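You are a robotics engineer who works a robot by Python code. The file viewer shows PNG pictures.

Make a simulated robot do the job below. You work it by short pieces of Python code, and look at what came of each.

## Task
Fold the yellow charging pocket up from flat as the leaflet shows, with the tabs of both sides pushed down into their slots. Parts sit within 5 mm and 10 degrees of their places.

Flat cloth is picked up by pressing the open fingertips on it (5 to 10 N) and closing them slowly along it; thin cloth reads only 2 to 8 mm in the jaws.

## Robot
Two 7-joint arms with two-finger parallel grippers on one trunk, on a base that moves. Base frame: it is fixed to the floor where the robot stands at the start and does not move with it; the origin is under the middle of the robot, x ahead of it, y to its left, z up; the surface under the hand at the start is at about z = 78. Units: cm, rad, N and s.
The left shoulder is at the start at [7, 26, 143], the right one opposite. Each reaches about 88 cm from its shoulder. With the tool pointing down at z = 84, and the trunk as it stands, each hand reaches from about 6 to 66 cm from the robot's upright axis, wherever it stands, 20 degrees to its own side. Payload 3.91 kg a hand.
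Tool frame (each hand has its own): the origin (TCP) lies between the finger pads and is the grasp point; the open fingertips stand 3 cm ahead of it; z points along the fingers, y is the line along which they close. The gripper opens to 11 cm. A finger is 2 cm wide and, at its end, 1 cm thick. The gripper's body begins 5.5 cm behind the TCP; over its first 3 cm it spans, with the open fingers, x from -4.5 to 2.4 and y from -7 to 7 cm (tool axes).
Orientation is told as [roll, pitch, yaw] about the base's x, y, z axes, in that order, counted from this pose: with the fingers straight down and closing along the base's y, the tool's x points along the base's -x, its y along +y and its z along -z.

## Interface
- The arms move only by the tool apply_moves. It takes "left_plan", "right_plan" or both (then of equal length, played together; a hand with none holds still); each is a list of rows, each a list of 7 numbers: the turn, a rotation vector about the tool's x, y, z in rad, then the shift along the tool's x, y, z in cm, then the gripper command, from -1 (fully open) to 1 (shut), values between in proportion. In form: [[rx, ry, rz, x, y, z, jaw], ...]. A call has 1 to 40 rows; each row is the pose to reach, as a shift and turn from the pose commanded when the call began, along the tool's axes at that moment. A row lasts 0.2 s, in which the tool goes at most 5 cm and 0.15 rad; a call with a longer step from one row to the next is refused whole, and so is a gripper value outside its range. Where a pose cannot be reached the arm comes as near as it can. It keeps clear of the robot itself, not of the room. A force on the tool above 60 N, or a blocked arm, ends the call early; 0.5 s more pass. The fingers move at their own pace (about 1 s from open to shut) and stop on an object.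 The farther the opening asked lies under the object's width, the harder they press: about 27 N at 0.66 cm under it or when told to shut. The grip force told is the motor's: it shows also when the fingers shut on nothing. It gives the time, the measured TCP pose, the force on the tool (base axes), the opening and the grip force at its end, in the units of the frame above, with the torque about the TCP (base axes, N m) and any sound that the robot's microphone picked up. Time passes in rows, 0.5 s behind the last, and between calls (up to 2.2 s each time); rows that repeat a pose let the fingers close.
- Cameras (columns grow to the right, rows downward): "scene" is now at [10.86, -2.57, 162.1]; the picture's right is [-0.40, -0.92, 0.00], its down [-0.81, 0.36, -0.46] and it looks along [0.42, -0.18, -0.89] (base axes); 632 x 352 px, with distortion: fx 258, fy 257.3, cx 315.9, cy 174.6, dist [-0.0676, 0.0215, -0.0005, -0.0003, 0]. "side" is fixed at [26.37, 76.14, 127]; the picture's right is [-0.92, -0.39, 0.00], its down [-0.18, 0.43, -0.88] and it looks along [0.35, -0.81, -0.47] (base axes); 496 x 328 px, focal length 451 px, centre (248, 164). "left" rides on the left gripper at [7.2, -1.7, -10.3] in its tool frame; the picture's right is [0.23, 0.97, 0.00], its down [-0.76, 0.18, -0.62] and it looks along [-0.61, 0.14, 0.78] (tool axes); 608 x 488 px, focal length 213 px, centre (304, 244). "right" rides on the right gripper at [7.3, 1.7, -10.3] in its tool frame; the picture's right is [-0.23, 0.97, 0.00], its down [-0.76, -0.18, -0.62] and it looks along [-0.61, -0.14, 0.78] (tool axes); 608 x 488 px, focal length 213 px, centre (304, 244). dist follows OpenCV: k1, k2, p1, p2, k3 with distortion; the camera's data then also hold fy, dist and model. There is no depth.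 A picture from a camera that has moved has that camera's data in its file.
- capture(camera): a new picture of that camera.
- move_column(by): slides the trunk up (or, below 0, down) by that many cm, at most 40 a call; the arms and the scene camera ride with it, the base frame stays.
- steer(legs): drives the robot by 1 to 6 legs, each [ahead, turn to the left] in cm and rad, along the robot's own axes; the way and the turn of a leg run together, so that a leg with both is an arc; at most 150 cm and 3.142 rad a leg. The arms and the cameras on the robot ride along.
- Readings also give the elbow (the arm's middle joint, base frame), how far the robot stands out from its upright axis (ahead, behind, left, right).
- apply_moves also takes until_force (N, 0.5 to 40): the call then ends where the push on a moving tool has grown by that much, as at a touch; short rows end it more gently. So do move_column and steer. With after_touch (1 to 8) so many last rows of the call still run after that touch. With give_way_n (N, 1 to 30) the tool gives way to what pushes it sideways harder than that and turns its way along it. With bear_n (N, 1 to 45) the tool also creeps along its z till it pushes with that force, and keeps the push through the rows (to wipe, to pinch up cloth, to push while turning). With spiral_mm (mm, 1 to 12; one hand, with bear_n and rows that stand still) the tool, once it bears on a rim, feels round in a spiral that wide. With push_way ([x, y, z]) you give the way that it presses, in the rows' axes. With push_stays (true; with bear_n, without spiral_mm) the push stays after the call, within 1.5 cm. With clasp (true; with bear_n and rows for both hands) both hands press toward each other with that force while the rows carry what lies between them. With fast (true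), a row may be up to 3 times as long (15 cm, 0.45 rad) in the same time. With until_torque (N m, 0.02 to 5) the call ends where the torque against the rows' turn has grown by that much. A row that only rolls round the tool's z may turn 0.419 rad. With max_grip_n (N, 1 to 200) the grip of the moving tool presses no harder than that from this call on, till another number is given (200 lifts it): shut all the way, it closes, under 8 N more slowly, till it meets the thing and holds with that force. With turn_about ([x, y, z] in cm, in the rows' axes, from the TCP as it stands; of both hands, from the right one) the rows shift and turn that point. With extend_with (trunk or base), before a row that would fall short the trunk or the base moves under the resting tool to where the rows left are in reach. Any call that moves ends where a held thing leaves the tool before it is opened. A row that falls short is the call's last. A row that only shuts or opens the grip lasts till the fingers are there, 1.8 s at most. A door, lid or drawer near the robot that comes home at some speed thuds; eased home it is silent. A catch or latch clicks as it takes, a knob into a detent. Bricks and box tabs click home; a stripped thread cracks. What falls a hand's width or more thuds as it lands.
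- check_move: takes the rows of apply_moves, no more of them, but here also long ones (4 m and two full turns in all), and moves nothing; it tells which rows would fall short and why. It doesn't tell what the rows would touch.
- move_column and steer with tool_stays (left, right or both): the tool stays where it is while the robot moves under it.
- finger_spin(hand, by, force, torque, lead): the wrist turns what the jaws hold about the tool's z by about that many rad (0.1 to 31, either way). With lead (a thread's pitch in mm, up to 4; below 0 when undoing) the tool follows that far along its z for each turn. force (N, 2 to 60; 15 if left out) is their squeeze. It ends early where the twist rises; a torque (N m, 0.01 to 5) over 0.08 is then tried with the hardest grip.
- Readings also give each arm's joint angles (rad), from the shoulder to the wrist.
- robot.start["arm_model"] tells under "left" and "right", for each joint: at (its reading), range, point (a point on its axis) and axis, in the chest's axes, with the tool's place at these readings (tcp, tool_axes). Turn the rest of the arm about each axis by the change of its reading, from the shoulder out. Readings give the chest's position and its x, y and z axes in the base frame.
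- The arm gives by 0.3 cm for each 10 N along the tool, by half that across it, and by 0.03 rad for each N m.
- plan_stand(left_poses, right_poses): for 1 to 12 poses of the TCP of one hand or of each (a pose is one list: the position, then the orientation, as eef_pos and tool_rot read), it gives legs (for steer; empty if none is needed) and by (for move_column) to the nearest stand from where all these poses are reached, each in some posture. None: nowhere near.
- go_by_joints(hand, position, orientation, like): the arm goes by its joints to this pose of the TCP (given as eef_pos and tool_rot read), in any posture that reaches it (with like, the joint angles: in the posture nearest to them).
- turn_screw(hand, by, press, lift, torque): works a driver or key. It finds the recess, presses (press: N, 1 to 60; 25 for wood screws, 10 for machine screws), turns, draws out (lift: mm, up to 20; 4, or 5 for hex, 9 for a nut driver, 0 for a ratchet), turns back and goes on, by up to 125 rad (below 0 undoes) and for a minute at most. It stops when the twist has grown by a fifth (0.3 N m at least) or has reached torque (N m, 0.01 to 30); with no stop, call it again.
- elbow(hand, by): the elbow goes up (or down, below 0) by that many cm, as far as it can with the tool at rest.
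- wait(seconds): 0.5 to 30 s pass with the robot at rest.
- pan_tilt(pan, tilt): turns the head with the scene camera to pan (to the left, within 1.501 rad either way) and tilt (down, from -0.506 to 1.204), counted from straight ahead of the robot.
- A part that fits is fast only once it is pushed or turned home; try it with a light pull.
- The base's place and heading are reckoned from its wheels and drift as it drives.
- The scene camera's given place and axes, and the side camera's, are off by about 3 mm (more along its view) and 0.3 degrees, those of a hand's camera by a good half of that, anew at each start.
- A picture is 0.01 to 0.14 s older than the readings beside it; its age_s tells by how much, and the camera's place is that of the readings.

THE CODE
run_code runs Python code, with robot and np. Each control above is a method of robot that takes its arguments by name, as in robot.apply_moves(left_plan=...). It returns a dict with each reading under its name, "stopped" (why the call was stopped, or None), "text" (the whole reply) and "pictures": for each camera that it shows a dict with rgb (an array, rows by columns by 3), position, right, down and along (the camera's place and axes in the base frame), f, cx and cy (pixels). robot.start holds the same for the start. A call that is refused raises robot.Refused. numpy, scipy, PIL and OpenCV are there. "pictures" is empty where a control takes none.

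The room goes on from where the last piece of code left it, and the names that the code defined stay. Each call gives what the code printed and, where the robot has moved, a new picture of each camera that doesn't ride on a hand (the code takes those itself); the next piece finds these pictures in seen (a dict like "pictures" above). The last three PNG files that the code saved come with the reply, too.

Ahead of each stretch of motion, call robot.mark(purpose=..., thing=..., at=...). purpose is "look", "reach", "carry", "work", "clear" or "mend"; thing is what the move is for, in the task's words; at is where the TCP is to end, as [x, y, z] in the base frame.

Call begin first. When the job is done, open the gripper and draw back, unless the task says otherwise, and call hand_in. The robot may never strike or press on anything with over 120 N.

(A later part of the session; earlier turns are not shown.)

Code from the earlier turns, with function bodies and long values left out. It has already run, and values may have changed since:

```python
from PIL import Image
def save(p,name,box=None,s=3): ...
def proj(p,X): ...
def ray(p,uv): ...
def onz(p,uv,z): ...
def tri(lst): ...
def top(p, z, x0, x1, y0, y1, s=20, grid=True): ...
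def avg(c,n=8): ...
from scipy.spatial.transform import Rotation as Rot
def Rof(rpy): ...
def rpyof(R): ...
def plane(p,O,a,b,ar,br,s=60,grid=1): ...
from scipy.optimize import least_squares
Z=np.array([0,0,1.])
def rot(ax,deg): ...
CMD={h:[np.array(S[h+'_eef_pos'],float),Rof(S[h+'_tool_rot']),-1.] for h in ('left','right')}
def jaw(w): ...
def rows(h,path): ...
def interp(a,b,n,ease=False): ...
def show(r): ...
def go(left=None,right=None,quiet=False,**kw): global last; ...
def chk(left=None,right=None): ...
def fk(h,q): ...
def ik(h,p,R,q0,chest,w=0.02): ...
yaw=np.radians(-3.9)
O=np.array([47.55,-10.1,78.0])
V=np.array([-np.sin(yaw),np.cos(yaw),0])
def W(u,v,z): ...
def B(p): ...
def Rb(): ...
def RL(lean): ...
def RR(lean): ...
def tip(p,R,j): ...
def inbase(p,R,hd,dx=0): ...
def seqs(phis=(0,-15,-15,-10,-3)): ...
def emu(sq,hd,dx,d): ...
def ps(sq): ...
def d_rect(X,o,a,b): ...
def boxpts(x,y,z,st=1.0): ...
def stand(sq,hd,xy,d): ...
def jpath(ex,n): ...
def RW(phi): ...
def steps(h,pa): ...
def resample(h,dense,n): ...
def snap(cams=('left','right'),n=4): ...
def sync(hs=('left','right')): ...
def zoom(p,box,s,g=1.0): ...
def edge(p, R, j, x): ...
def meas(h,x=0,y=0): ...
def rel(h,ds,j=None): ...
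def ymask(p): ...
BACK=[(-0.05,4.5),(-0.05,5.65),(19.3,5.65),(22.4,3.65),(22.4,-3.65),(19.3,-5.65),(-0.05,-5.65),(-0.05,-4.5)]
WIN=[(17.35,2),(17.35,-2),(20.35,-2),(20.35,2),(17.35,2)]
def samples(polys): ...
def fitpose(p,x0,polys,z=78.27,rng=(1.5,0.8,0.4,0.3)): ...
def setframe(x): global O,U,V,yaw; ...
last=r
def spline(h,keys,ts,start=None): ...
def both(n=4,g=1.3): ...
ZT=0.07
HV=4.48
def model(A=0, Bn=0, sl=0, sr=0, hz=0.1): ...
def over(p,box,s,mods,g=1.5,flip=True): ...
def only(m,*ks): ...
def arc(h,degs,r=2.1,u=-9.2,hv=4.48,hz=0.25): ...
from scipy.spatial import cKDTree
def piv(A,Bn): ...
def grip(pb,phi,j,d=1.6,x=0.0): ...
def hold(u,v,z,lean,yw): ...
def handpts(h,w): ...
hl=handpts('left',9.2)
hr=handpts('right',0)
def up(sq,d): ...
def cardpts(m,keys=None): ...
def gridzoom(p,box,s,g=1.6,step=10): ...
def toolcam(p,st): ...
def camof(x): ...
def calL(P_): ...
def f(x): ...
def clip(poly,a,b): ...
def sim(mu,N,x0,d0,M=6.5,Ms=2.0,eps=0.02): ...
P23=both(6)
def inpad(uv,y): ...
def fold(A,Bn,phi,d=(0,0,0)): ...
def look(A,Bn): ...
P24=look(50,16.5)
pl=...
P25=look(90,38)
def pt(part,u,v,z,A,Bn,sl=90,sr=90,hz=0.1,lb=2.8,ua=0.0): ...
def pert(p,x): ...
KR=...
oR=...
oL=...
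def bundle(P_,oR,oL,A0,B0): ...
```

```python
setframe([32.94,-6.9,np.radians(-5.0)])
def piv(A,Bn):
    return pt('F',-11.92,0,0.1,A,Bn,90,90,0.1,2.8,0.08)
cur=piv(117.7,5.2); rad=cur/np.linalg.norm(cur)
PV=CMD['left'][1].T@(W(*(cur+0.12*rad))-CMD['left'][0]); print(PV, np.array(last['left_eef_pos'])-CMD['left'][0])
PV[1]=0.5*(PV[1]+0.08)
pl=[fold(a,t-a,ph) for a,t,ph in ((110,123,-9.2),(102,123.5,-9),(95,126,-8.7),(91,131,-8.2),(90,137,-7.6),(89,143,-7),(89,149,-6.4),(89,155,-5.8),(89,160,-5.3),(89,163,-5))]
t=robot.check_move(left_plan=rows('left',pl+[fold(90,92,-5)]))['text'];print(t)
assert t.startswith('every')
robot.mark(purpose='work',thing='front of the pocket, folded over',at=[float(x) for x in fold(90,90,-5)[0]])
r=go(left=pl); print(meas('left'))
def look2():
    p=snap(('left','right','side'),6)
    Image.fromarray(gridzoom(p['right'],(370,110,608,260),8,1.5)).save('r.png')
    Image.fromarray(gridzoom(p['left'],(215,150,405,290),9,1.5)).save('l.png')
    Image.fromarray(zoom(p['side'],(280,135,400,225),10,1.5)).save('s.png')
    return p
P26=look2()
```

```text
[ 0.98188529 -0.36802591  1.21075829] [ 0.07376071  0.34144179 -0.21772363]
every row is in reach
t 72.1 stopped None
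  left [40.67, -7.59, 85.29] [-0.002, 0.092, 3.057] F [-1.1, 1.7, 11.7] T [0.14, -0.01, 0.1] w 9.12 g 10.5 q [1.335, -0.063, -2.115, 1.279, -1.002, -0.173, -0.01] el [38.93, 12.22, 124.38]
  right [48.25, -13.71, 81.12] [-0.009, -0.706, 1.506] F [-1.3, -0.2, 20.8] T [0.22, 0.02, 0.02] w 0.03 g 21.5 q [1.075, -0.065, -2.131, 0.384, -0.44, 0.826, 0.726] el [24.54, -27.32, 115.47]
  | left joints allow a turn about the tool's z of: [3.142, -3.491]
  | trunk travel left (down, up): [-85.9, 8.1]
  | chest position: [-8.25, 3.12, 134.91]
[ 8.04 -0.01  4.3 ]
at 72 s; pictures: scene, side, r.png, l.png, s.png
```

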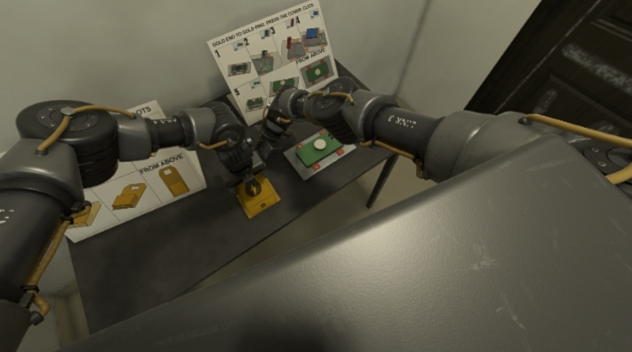

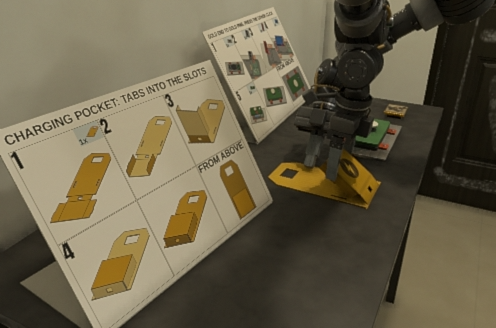

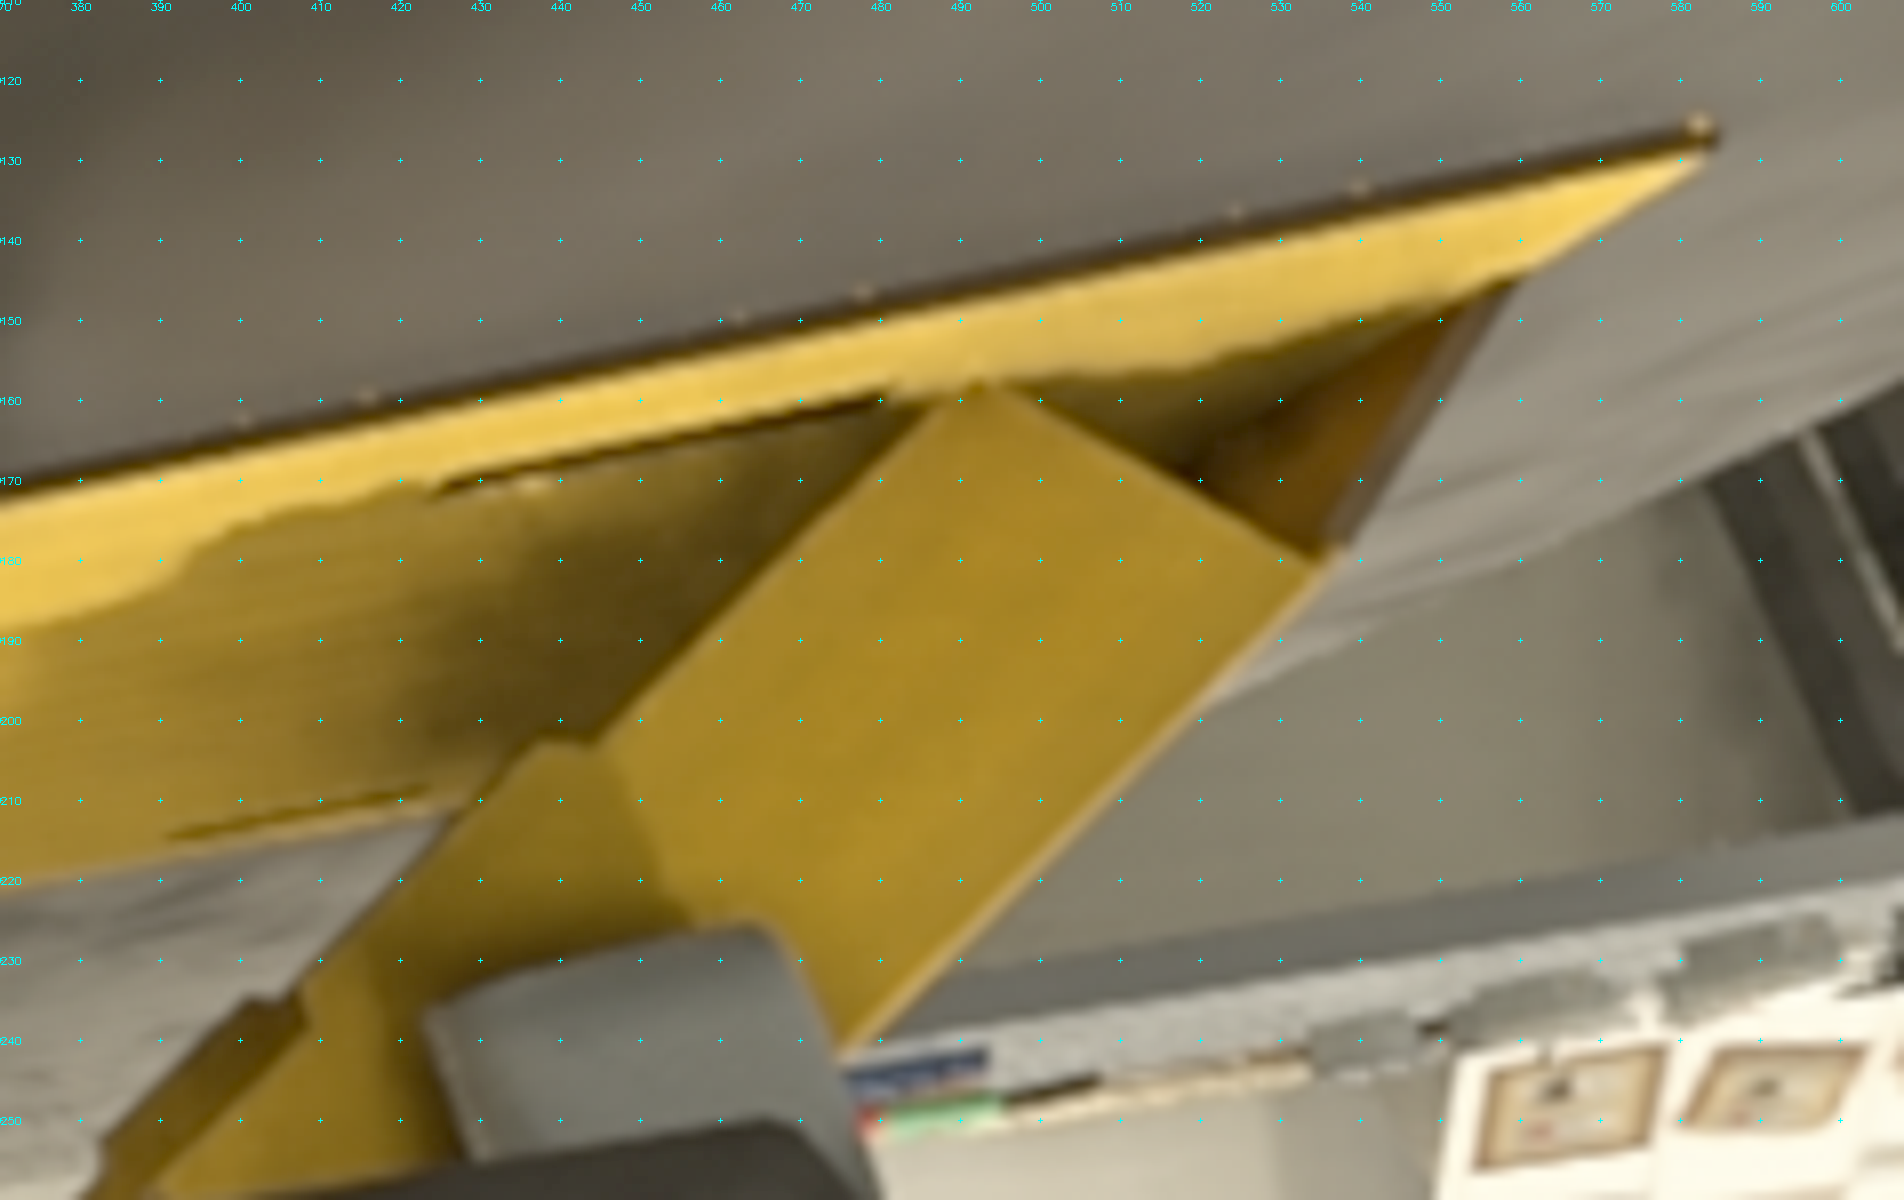

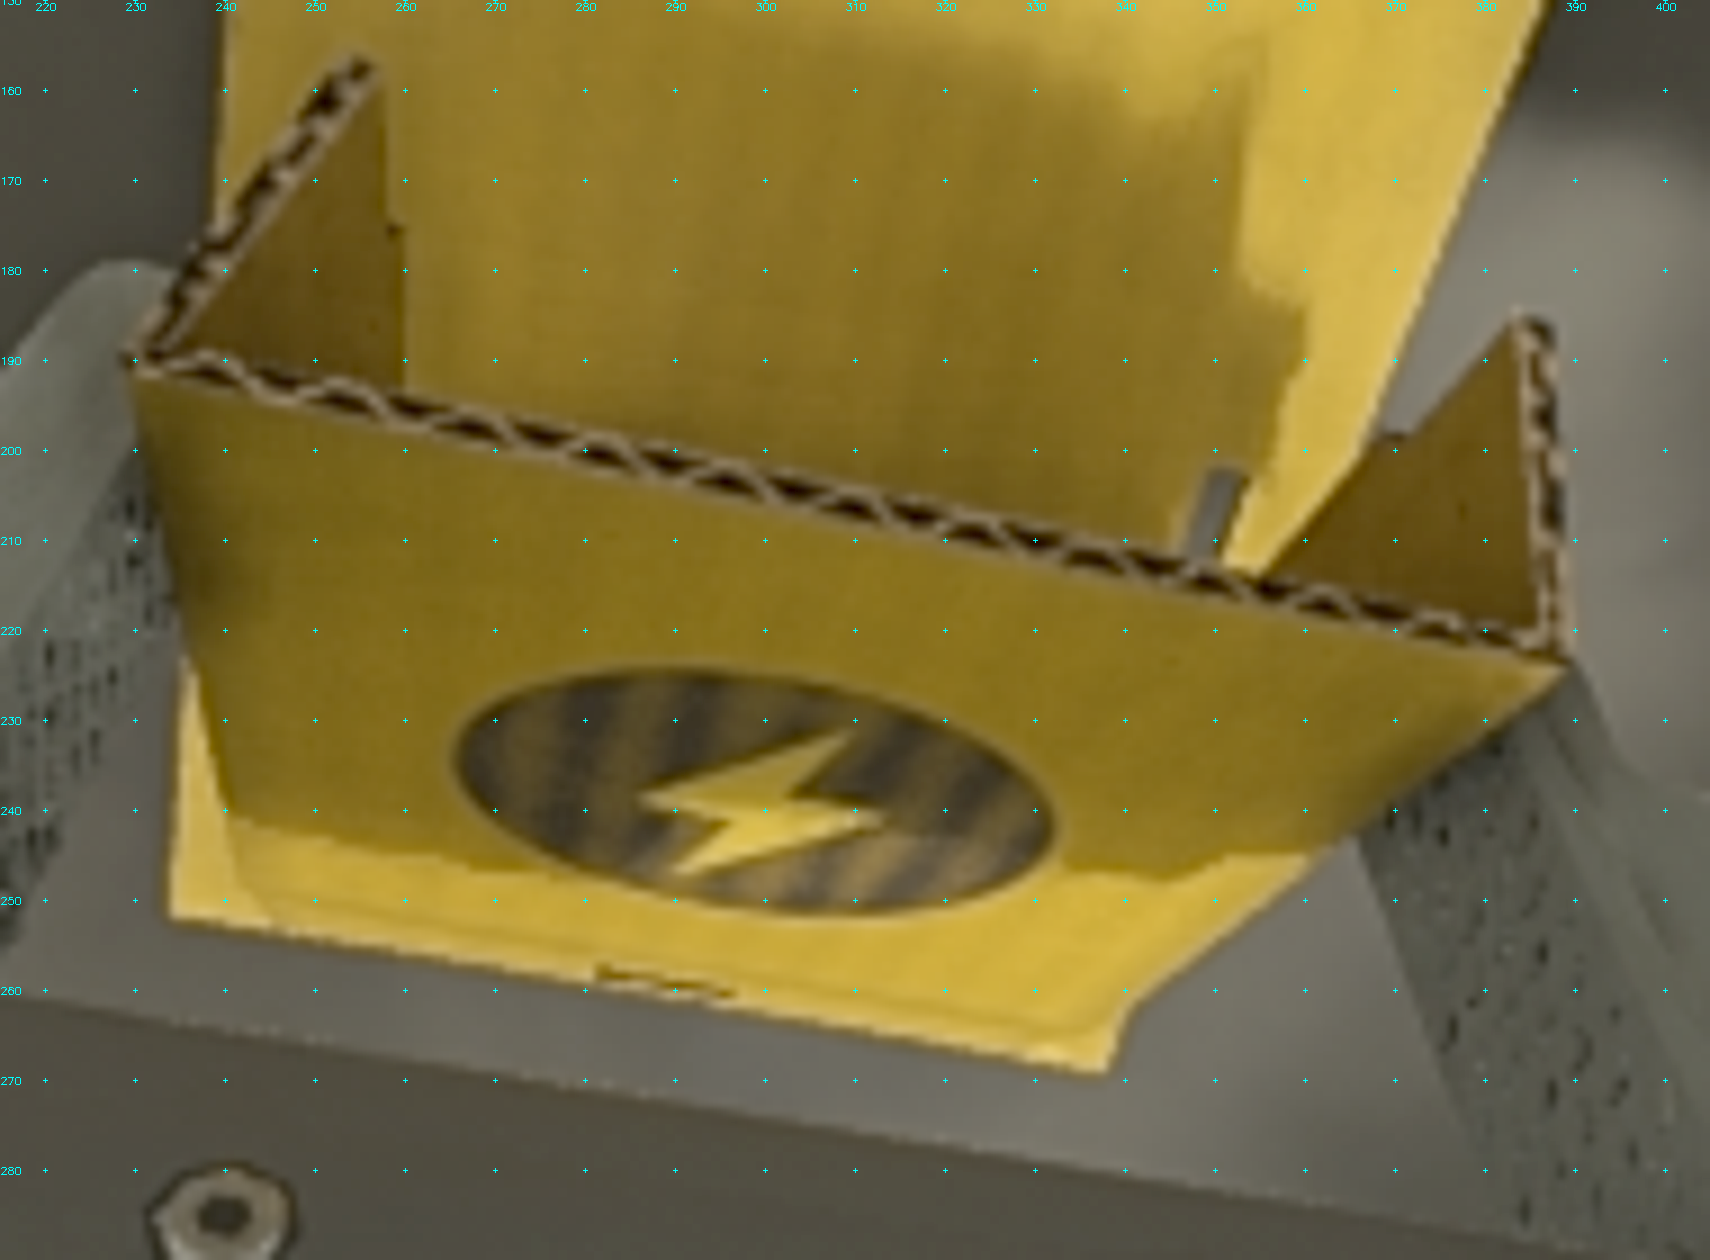

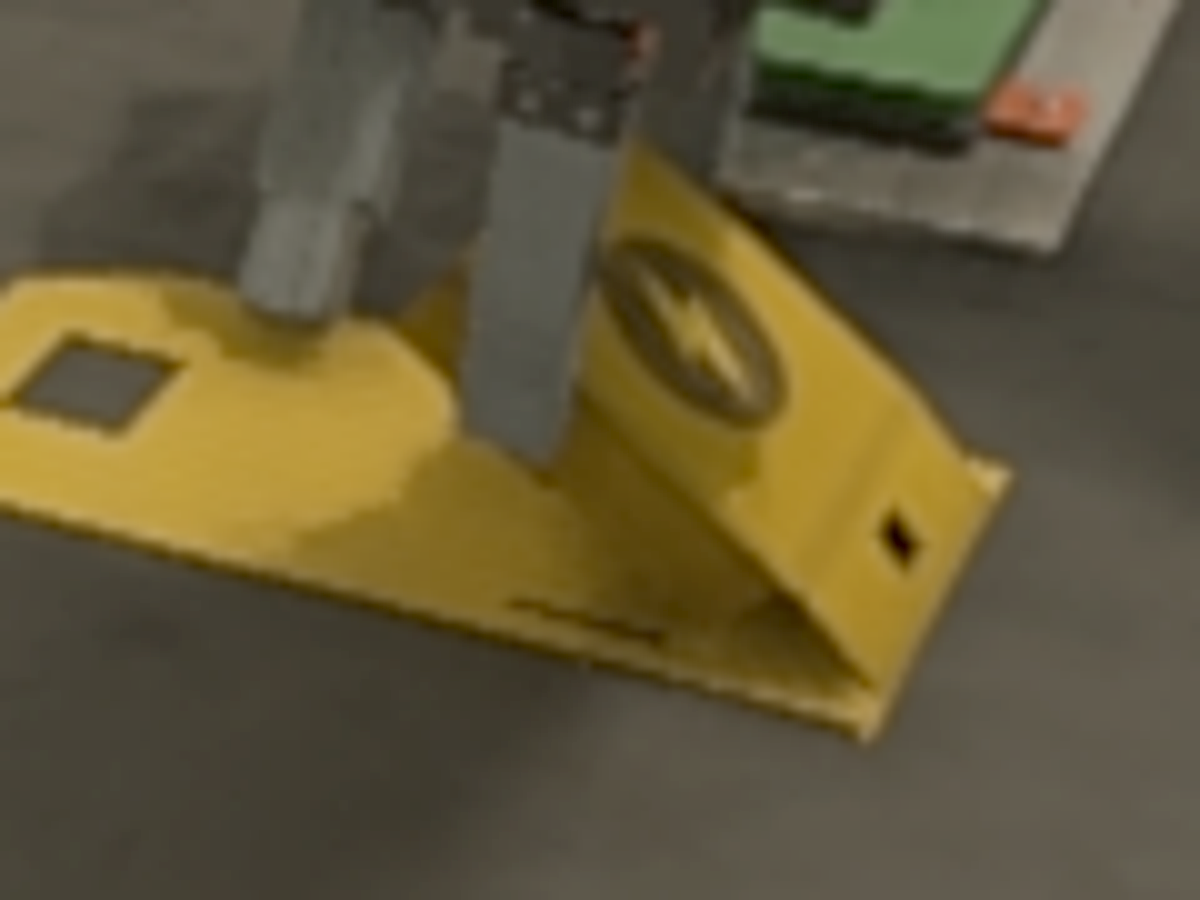

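```python
oR=KR+[('R',-2.95,-HV,0,(536,181)),('R',-3.05,-7.07,0,(492.5,157)),('R',-7.2,-7.07,0,(444.5,203.5)),('R',-7.4,-7.35,0,(437,202.5)),('R',-10.05,-7.35,0,(407.5,232.5)),('B',0,-4.5,0,(560.5,144.5))]
oL=[('F',-11.92,HV,0,(229.5,192)),('F',-11.92,-HV,0,(389,224)),('L',-11.92,7.07,.2,(257.3,156.5)),('R',-11.92,-7.07,.2,(383.3,184.3)),('R',-11.92,-7.07,0,(387.7,185.3)),('K',7.75,-4.28,.2,(349.3,201.7)),('K',7.75,-4.68,.2,(353.7,202.7)),('K',-.05,5.65,.2,(233.5,252)),('K',-.05,-5.65,.2,(337.7,269.5))]
x26,T26=bundle(P26,oR,oL,130,15)
A_,B_=x26[6:8]
def p2(*a): return pt(*a,A_,B_,90,90,.1,2.8,.08)[[0,2]]
pa,pb,pc,pg=p2('B',0.08,0,.1),p2('B',-2.8,0,.1),p2('R',-3.05,-7.07,.1),p2('F',-10.2,0,.1); print(pa,pb,pc,pg)
cr=lambda a,b:a[0]*b[1]-a[1]*b[0]
for mu in (0.4,0.6,0.8):
  for MB,MA in ((6.5,2),(12,2)):
    o=[]
    for ang in (90,75,60,45,35):   # push direction below the backward horizontal
        f=np.array([-np.cos(np.radians(ang)),-np.sin(np.radians(ang))]); nc=np.array([mu,1.])
        # unknown F,N ; force on front at B = -(F f+N nc)
        M=np.array([[cr(pg-pb,f),cr(pc-pb,nc)],[cr(pg-pa,f),cr(pc-pa,nc)]])
        o.append(np.round(np.linalg.solve(M,[-MB,-MA]),1).tolist())
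    print(mu,MB,o)
```

```text
shift [-0.03  0.04 -0.1 ] rot [ 0.36 -0.21  0.15] A,B,sl,sr [133.8  11.8 109.3  93.5] hz,lb,ua [0.14 2.8  0.09]
camL [ 0.004  0.013  0.127 -0.     0.001 -0.001] camR [-0.017 -0.056 -0.117 -0.004 -0.002  0.006]
[-0.1 -0.8  0.3 -0.  -0.4  0.7  0.8  0.3 -0.6 -0.1  0.4  0.3  0.2  0.2
 -0.3 -0.1 -0.2 -0.3 -0.  -0.5  0.8  0.2 -0.4 -0.1 -0.6 -0.3  0.5 -0.5
  0.1  0.6 -2.1  0.3  0.3 -0.1 -1.3  0.4  0.3 -0.1 -0.6  0.3  0.1  0.1
 -0.2 -0.1  1.1  0.3 -0.4 -0.   1.2 -0.6]
corner in tool [1.77 0.03 0.22] origin [32.9  -6.9  77.94] yaw -4.846020368059696
[0.08 0.17] [2.07200294 2.2499818 ] [3.74345491 0.25577811] [8.1738394  6.43657848]
0.4 6.5 [[8.6, 18.7], [8.6, 14.2], [9.3, 9.4], [10.8, 3.3], [12.7, -2.3]]
0.4 12 [[17.9, 39.3], [17.9, 30.0], [19.2, 20.0], [22.4, 7.4], [26.3, -4.1]]
0.6 6.5 [[-15.1, -34.4], [-44.9, -77.5], [43.4, 46.0], [15.0, 4.8], [10.7, -2.0]]
0.6 12 [[-32.1, -72.4], [-95.1, -163.7], [91.9, 98.1], [31.7, 10.8], [22.6, -3.6]]
0.8 6.5 [[-3.7, -9.0], [-5.7, -10.4], [-14.1, -15.8], [26.0, 8.8], [9.1, -1.8]]
0.8 12 [[-8.1, -18.8], [-12.4, -21.9], [-30.7, -33.7], [56.5, 19.8], [19.7, -3.2]]
at 72 s; pictures: none, as the robot has not moved
```

```python
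print(np.array(last['left_eef_pos'])-CMD['left'][0])
PV=CMD['left'][1].T@(W(*piv(133.8,11.8))-(CMD['left'][0]+0.33*Z+0.06*V)); print(PV)
JG=jaw(8.1)
pl=[[CMD['left'][0]+0.2*Z,CMD['left'][1],JG],[CMD['left'][0]+0.25*Z,CMD['left'][1],JG],fold(133.8,11.8,-5)]+[fold(a,t-a,ph) for a,t,ph in ((129,146,-4.2),(123,146.6,-3.2),(116,147.4,-2.2),(109,148.2,-1.2),(103,149,-0.4))]
t=robot.check_move(left_plan=rows('left',pl))['text'];print(t)
assert t.startswith('every')
robot.mark(purpose='work',thing='front crease of the pocket',at=[float(x) for x in pl[-1][0]])
r=go(left=pl+[pl[-1]],max_grip_n=24); print(meas('left'))
P27=look2()
```

```text
[0.10416596 0.12173709 0.45343465]
[ 1.94394403 -0.08401296 -0.06542625]
every row is in reach
t 74.0 stopped None
  left [39.93, -7.56, 85.76] [-0.002, 0.021, 3.054] F [4.1, -0.3, 3.7] T [-0.21, -0.08, 0.0] w 9.0 g 18.5 q [1.337, -0.056, -2.093, 1.272, -1.021, -0.101, -0.024] el [39.42, 12.25, 124.91]
  right [48.27, -13.71, 81.12] [0.001, -0.704, 1.506] F [-4.0, -0.9, 20.3] T [0.22, 0.06, 0.06] w 0.03 g 21.2 q [1.079, -0.059, -2.126, 0.396, -0.447, 0.82, 0.723] el [24.65, -27.46, 115.94]
  | left joints allow a turn about the tool's z of: [3.142, -3.316]
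  | trunk travel left (down, up): [-85.9, 8.1]
  | chest position: [-8.14, 3.11, 134.85]
[ 7.08 -0.04  4.76]
at 74 s; pictures: scene, side, r.png, l.png, s.png
```

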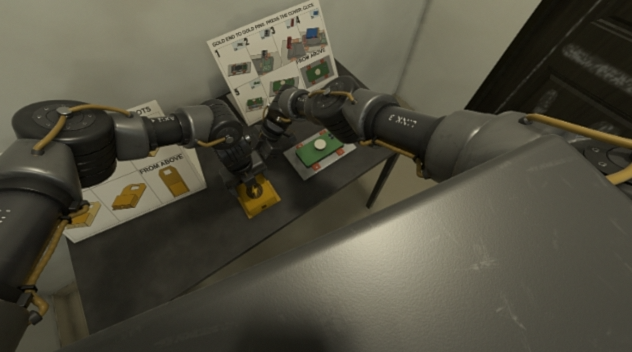

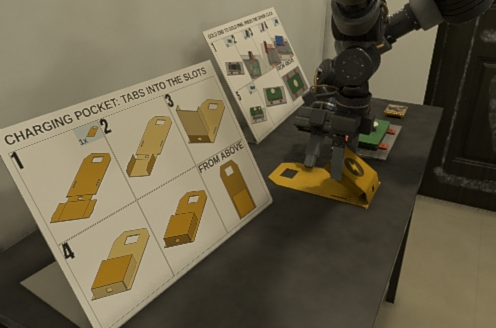

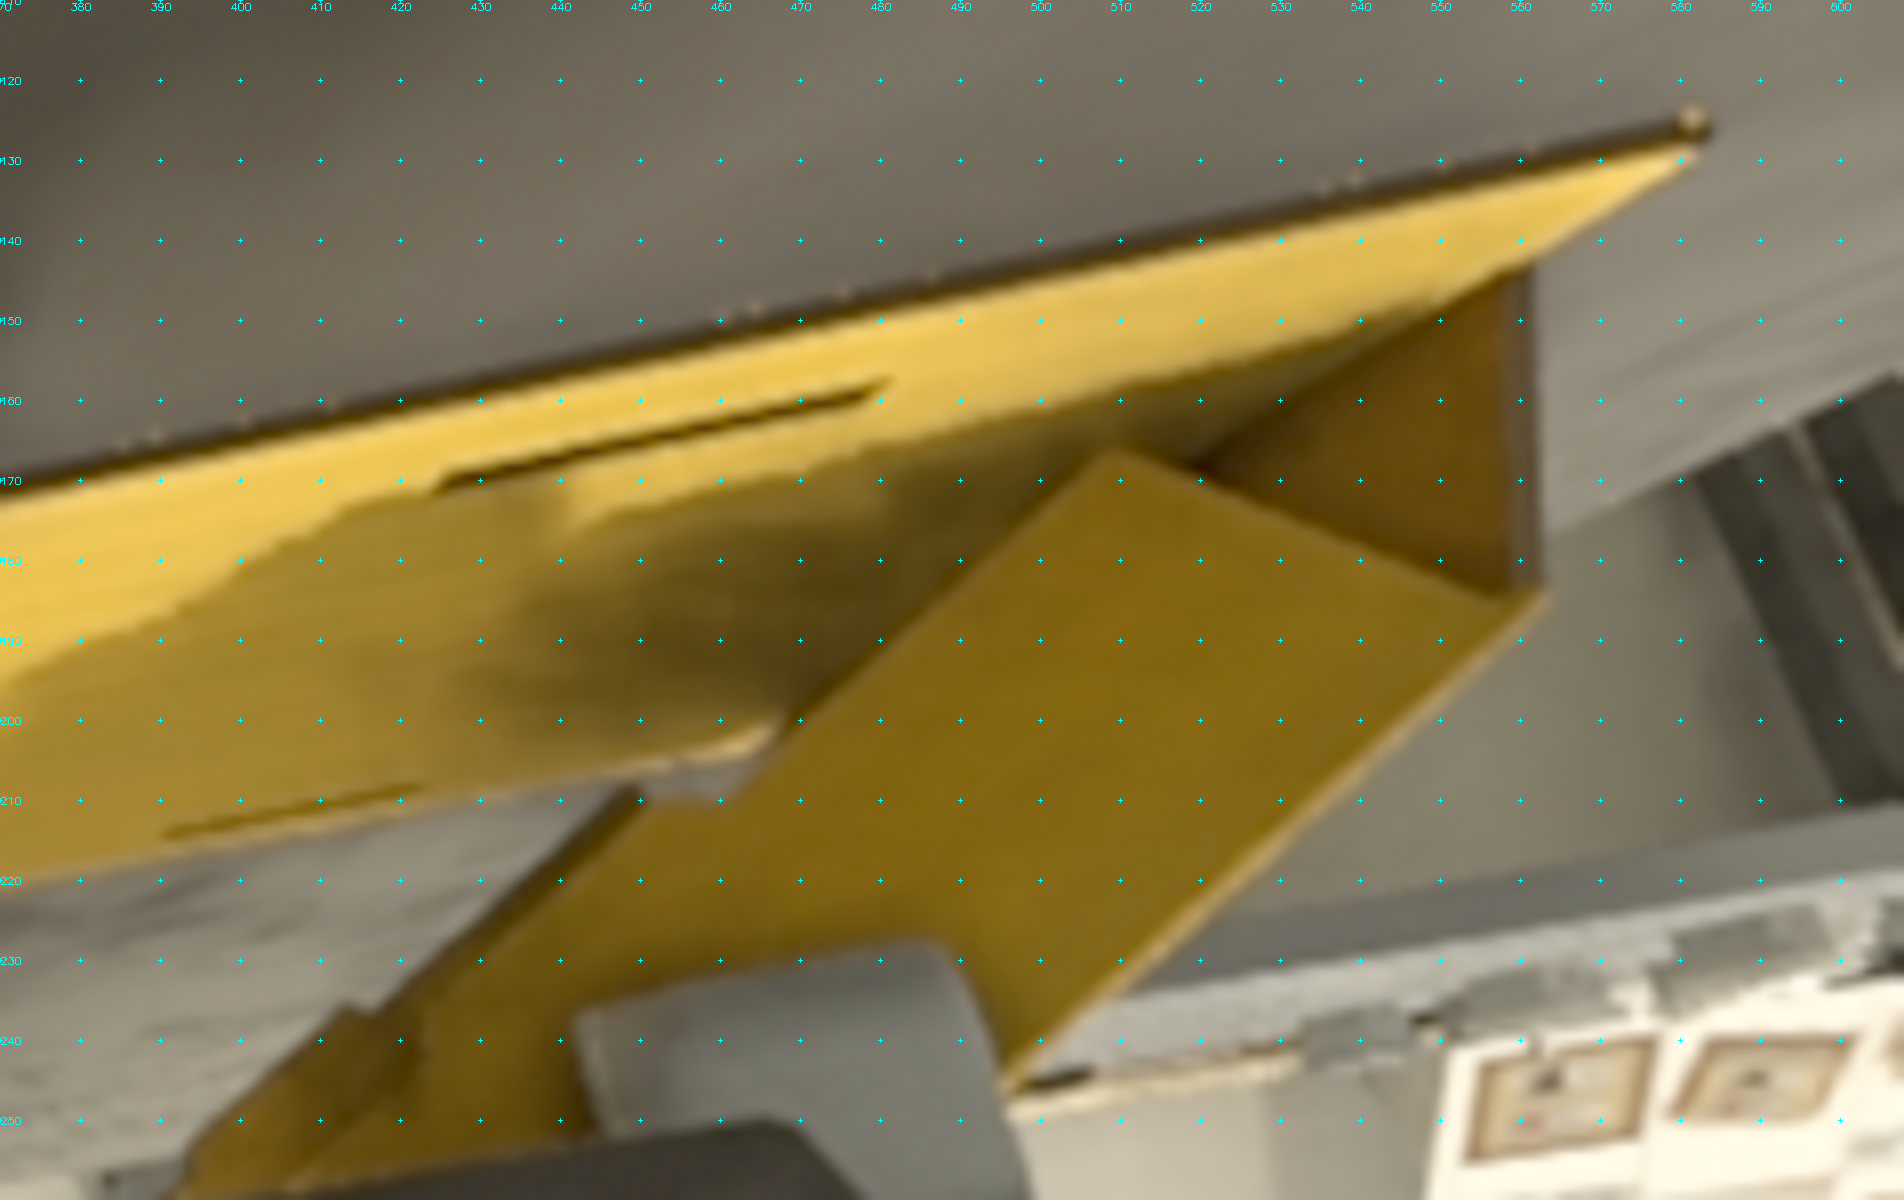

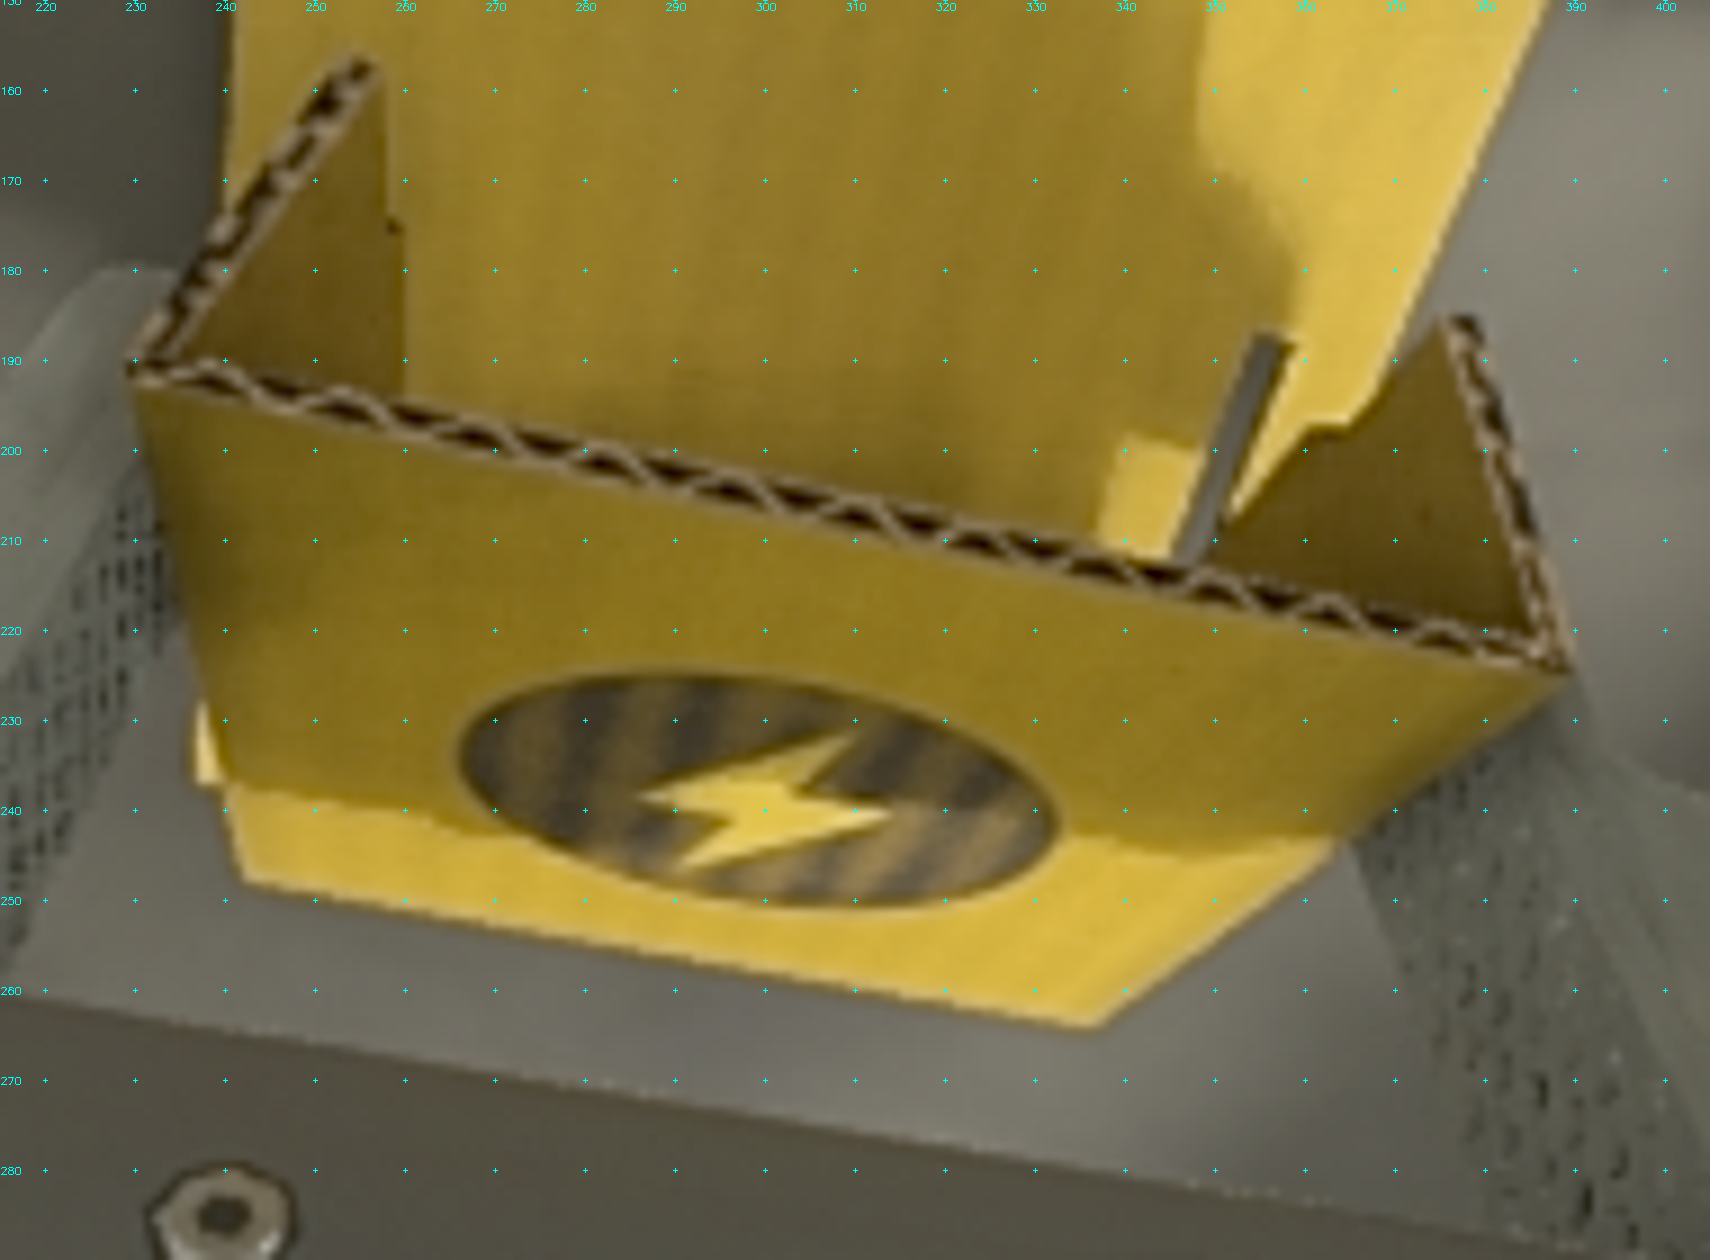

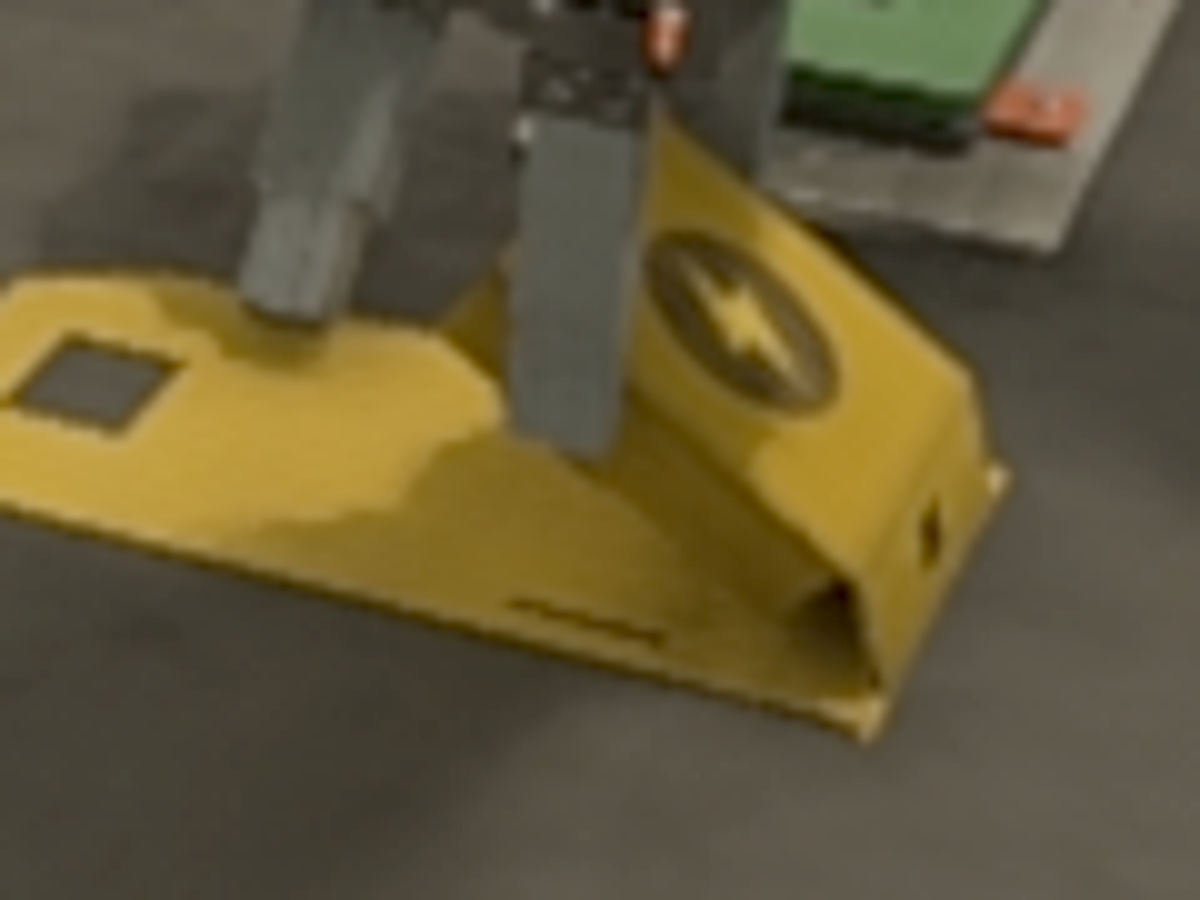

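```python
KR2=[(a,b,c,d,(uv[0]-0.5,uv[1]-0.3)) for a,b,c,d,uv in KR]
oR=KR2+[('R',-2.95,-HV,0,(561,186)),('R',-3.05,-7.07,0,(508,166)),('R',-7.2,-7.07,0,(461,210.5)),('R',-7.4,-7.35,0,(453,209.5)),('B',0,-4.5,0,(562,142.8))]
oL=[('F',-11.92,HV,0,(229.5,193)),('F',-11.92,-HV,0,(389,225)),('L',-11.92,7.07,.2,(257.3,156.7)),('R',-11.92,-7.07,.2,(374.8,184)),('R',-11.92,-7.07,0,(379.3,185)),('K',7.75,-4.28,.2,(354.6,186.8)),('K',7.75,-4.68,.2,(359,188)),('K',-.05,5.65,.2,(236.5,237)),('F',-2.8,HV,0,(242,248)),('F',-2.8,-HV,0,(337,264.2))]
x27,T27=bundle(P27,oR,oL,108,40)
print(np.array(last['left_eef_pos'])-CMD['left'][0])
H=[np.array(last['right_eef_pos']),Rof(last['right_tool_rot'])]; T_=cKDTree(hr@H[1].T+H[0])
for ph in (0,4,8,12,16):
    G=fold(90,92,ph); print(ph,round(T_.query(hl@G[1].T+G[0])[0].min(),1),robot.check_move(left_plan=rows('left',[fold(85,67,ph/2),fold(76,90,ph),G]))['text'][:100])
```

```text
shift [ 0.03 -0.03 -0.07] rot [0.2  0.03 0.02] A,B,sl,sr [108.3  39.6 108.8 107. ] hz,lb,ua [0.13 2.74 0.07]
camL [ 0.006  0.019  0.063  0.     0.    -0.001] camR [-0.025 -0.084 -0.06  -0.005 -0.002  0.003]
[-0.1 -0.8  0.5  0.1 -0.5  0.8  1.1  0.7 -0.6 -0.4  0.1  0.1 -0.  -0.2
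 -0.2 -0.1  0.4  0.1 -0.6 -0.1  0.1 -0.5  0.6  0.3 -0.5  0.  -0.6 -0.3
  0.4 -0.4  0.1  0.6 -2.   0.3  0.4 -0.1 -1.2  0.4  0.4 -0.2 -1.7  0.3
  1.3  0.6 -0.9 -0.4  0.5  0.2  0.4 -0.7]
corner in tool [1.73 0.03 0.16] origin [32.97 -6.94 78.02] yaw -4.983445750123245
[ 0.42065908 -0.00092327  0.16566281]
0 1.9 every row is in reach
4 1.8 every row is in reach
8 1.7 every row is in reach
12 1.5 every row is in reach
16 1.3 every row is in reach
at 74 s; pictures: scene, side
```

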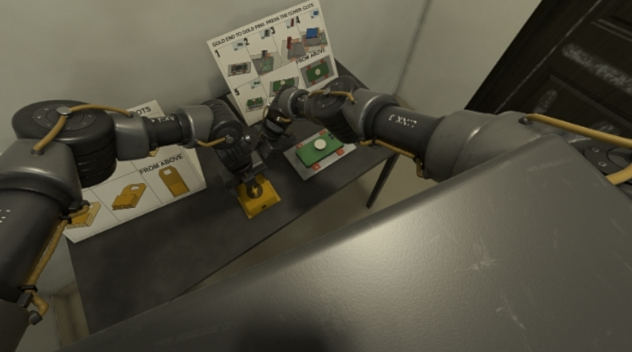

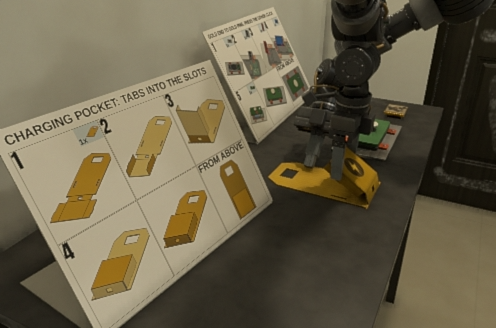

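```python
PV2=PV+np.array([-0.78,0,0.47]); S2=-2.8-8.21
def fold2(A,Bn,phi,d=(0,0,0)):
    R=RW(phi); return [W(*(pt('F',S2,0,0.1,A,Bn,90,90,0.1,2.8,0.08)+np.array(d)))-R@PV2,R,JG]
pl=[fold2(a,t-a,ph) for a,t,ph in ((97,149.7,0.3),(90,150.5,1),(84,152,1.6),(80,155,2),(77,158.5,2),(75,162,2),(74.3,165,2),(74,167,2))]
t=robot.check_move(left_plan=rows('left',pl+[fold2(90,92,16)]))['text'];print(t)
assert t.startswith('every')
robot.mark(purpose='work',thing='front of the pocket, folded over',at=[float(x) for x in pl[-1][0]])
r=go(left=pl+[pl[-1]]); print(meas('left'))
P28=look2()
```

```text
every row is in reach
t 76.1 stopped None
  left [39.18, -7.42, 83.32] [0.005, -0.038, 3.056] F [0.8, -0.6, 3.9] T [0.03, 0.24, -0.03] w 9.01 g 19.0 q [1.286, -0.068, -2.103, 1.185, -0.995, -0.04, -0.087] el [38.34, 11.99, 123.29]
  right [48.26, -13.7, 81.12] [-0.004, -0.706, 1.503] F [-1.7, -1.5, 19.6] T [0.23, 0.02, 0.02] w 0.03 g 21.5 q [1.079, -0.059, -2.126, 0.394, -0.445, 0.82, 0.723] el [24.87, -27.48, 115.95]
  | left joints allow a turn about the tool's z of: [3.142, -3.491]
  | trunk travel left (down, up): [-85.9, 8.1]
  | chest position: [-8.18, 3.12, 134.85]
[6.15 0.01 2.32]
at 76 s; pictures: scene, side, r.png, l.png, s.png
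```

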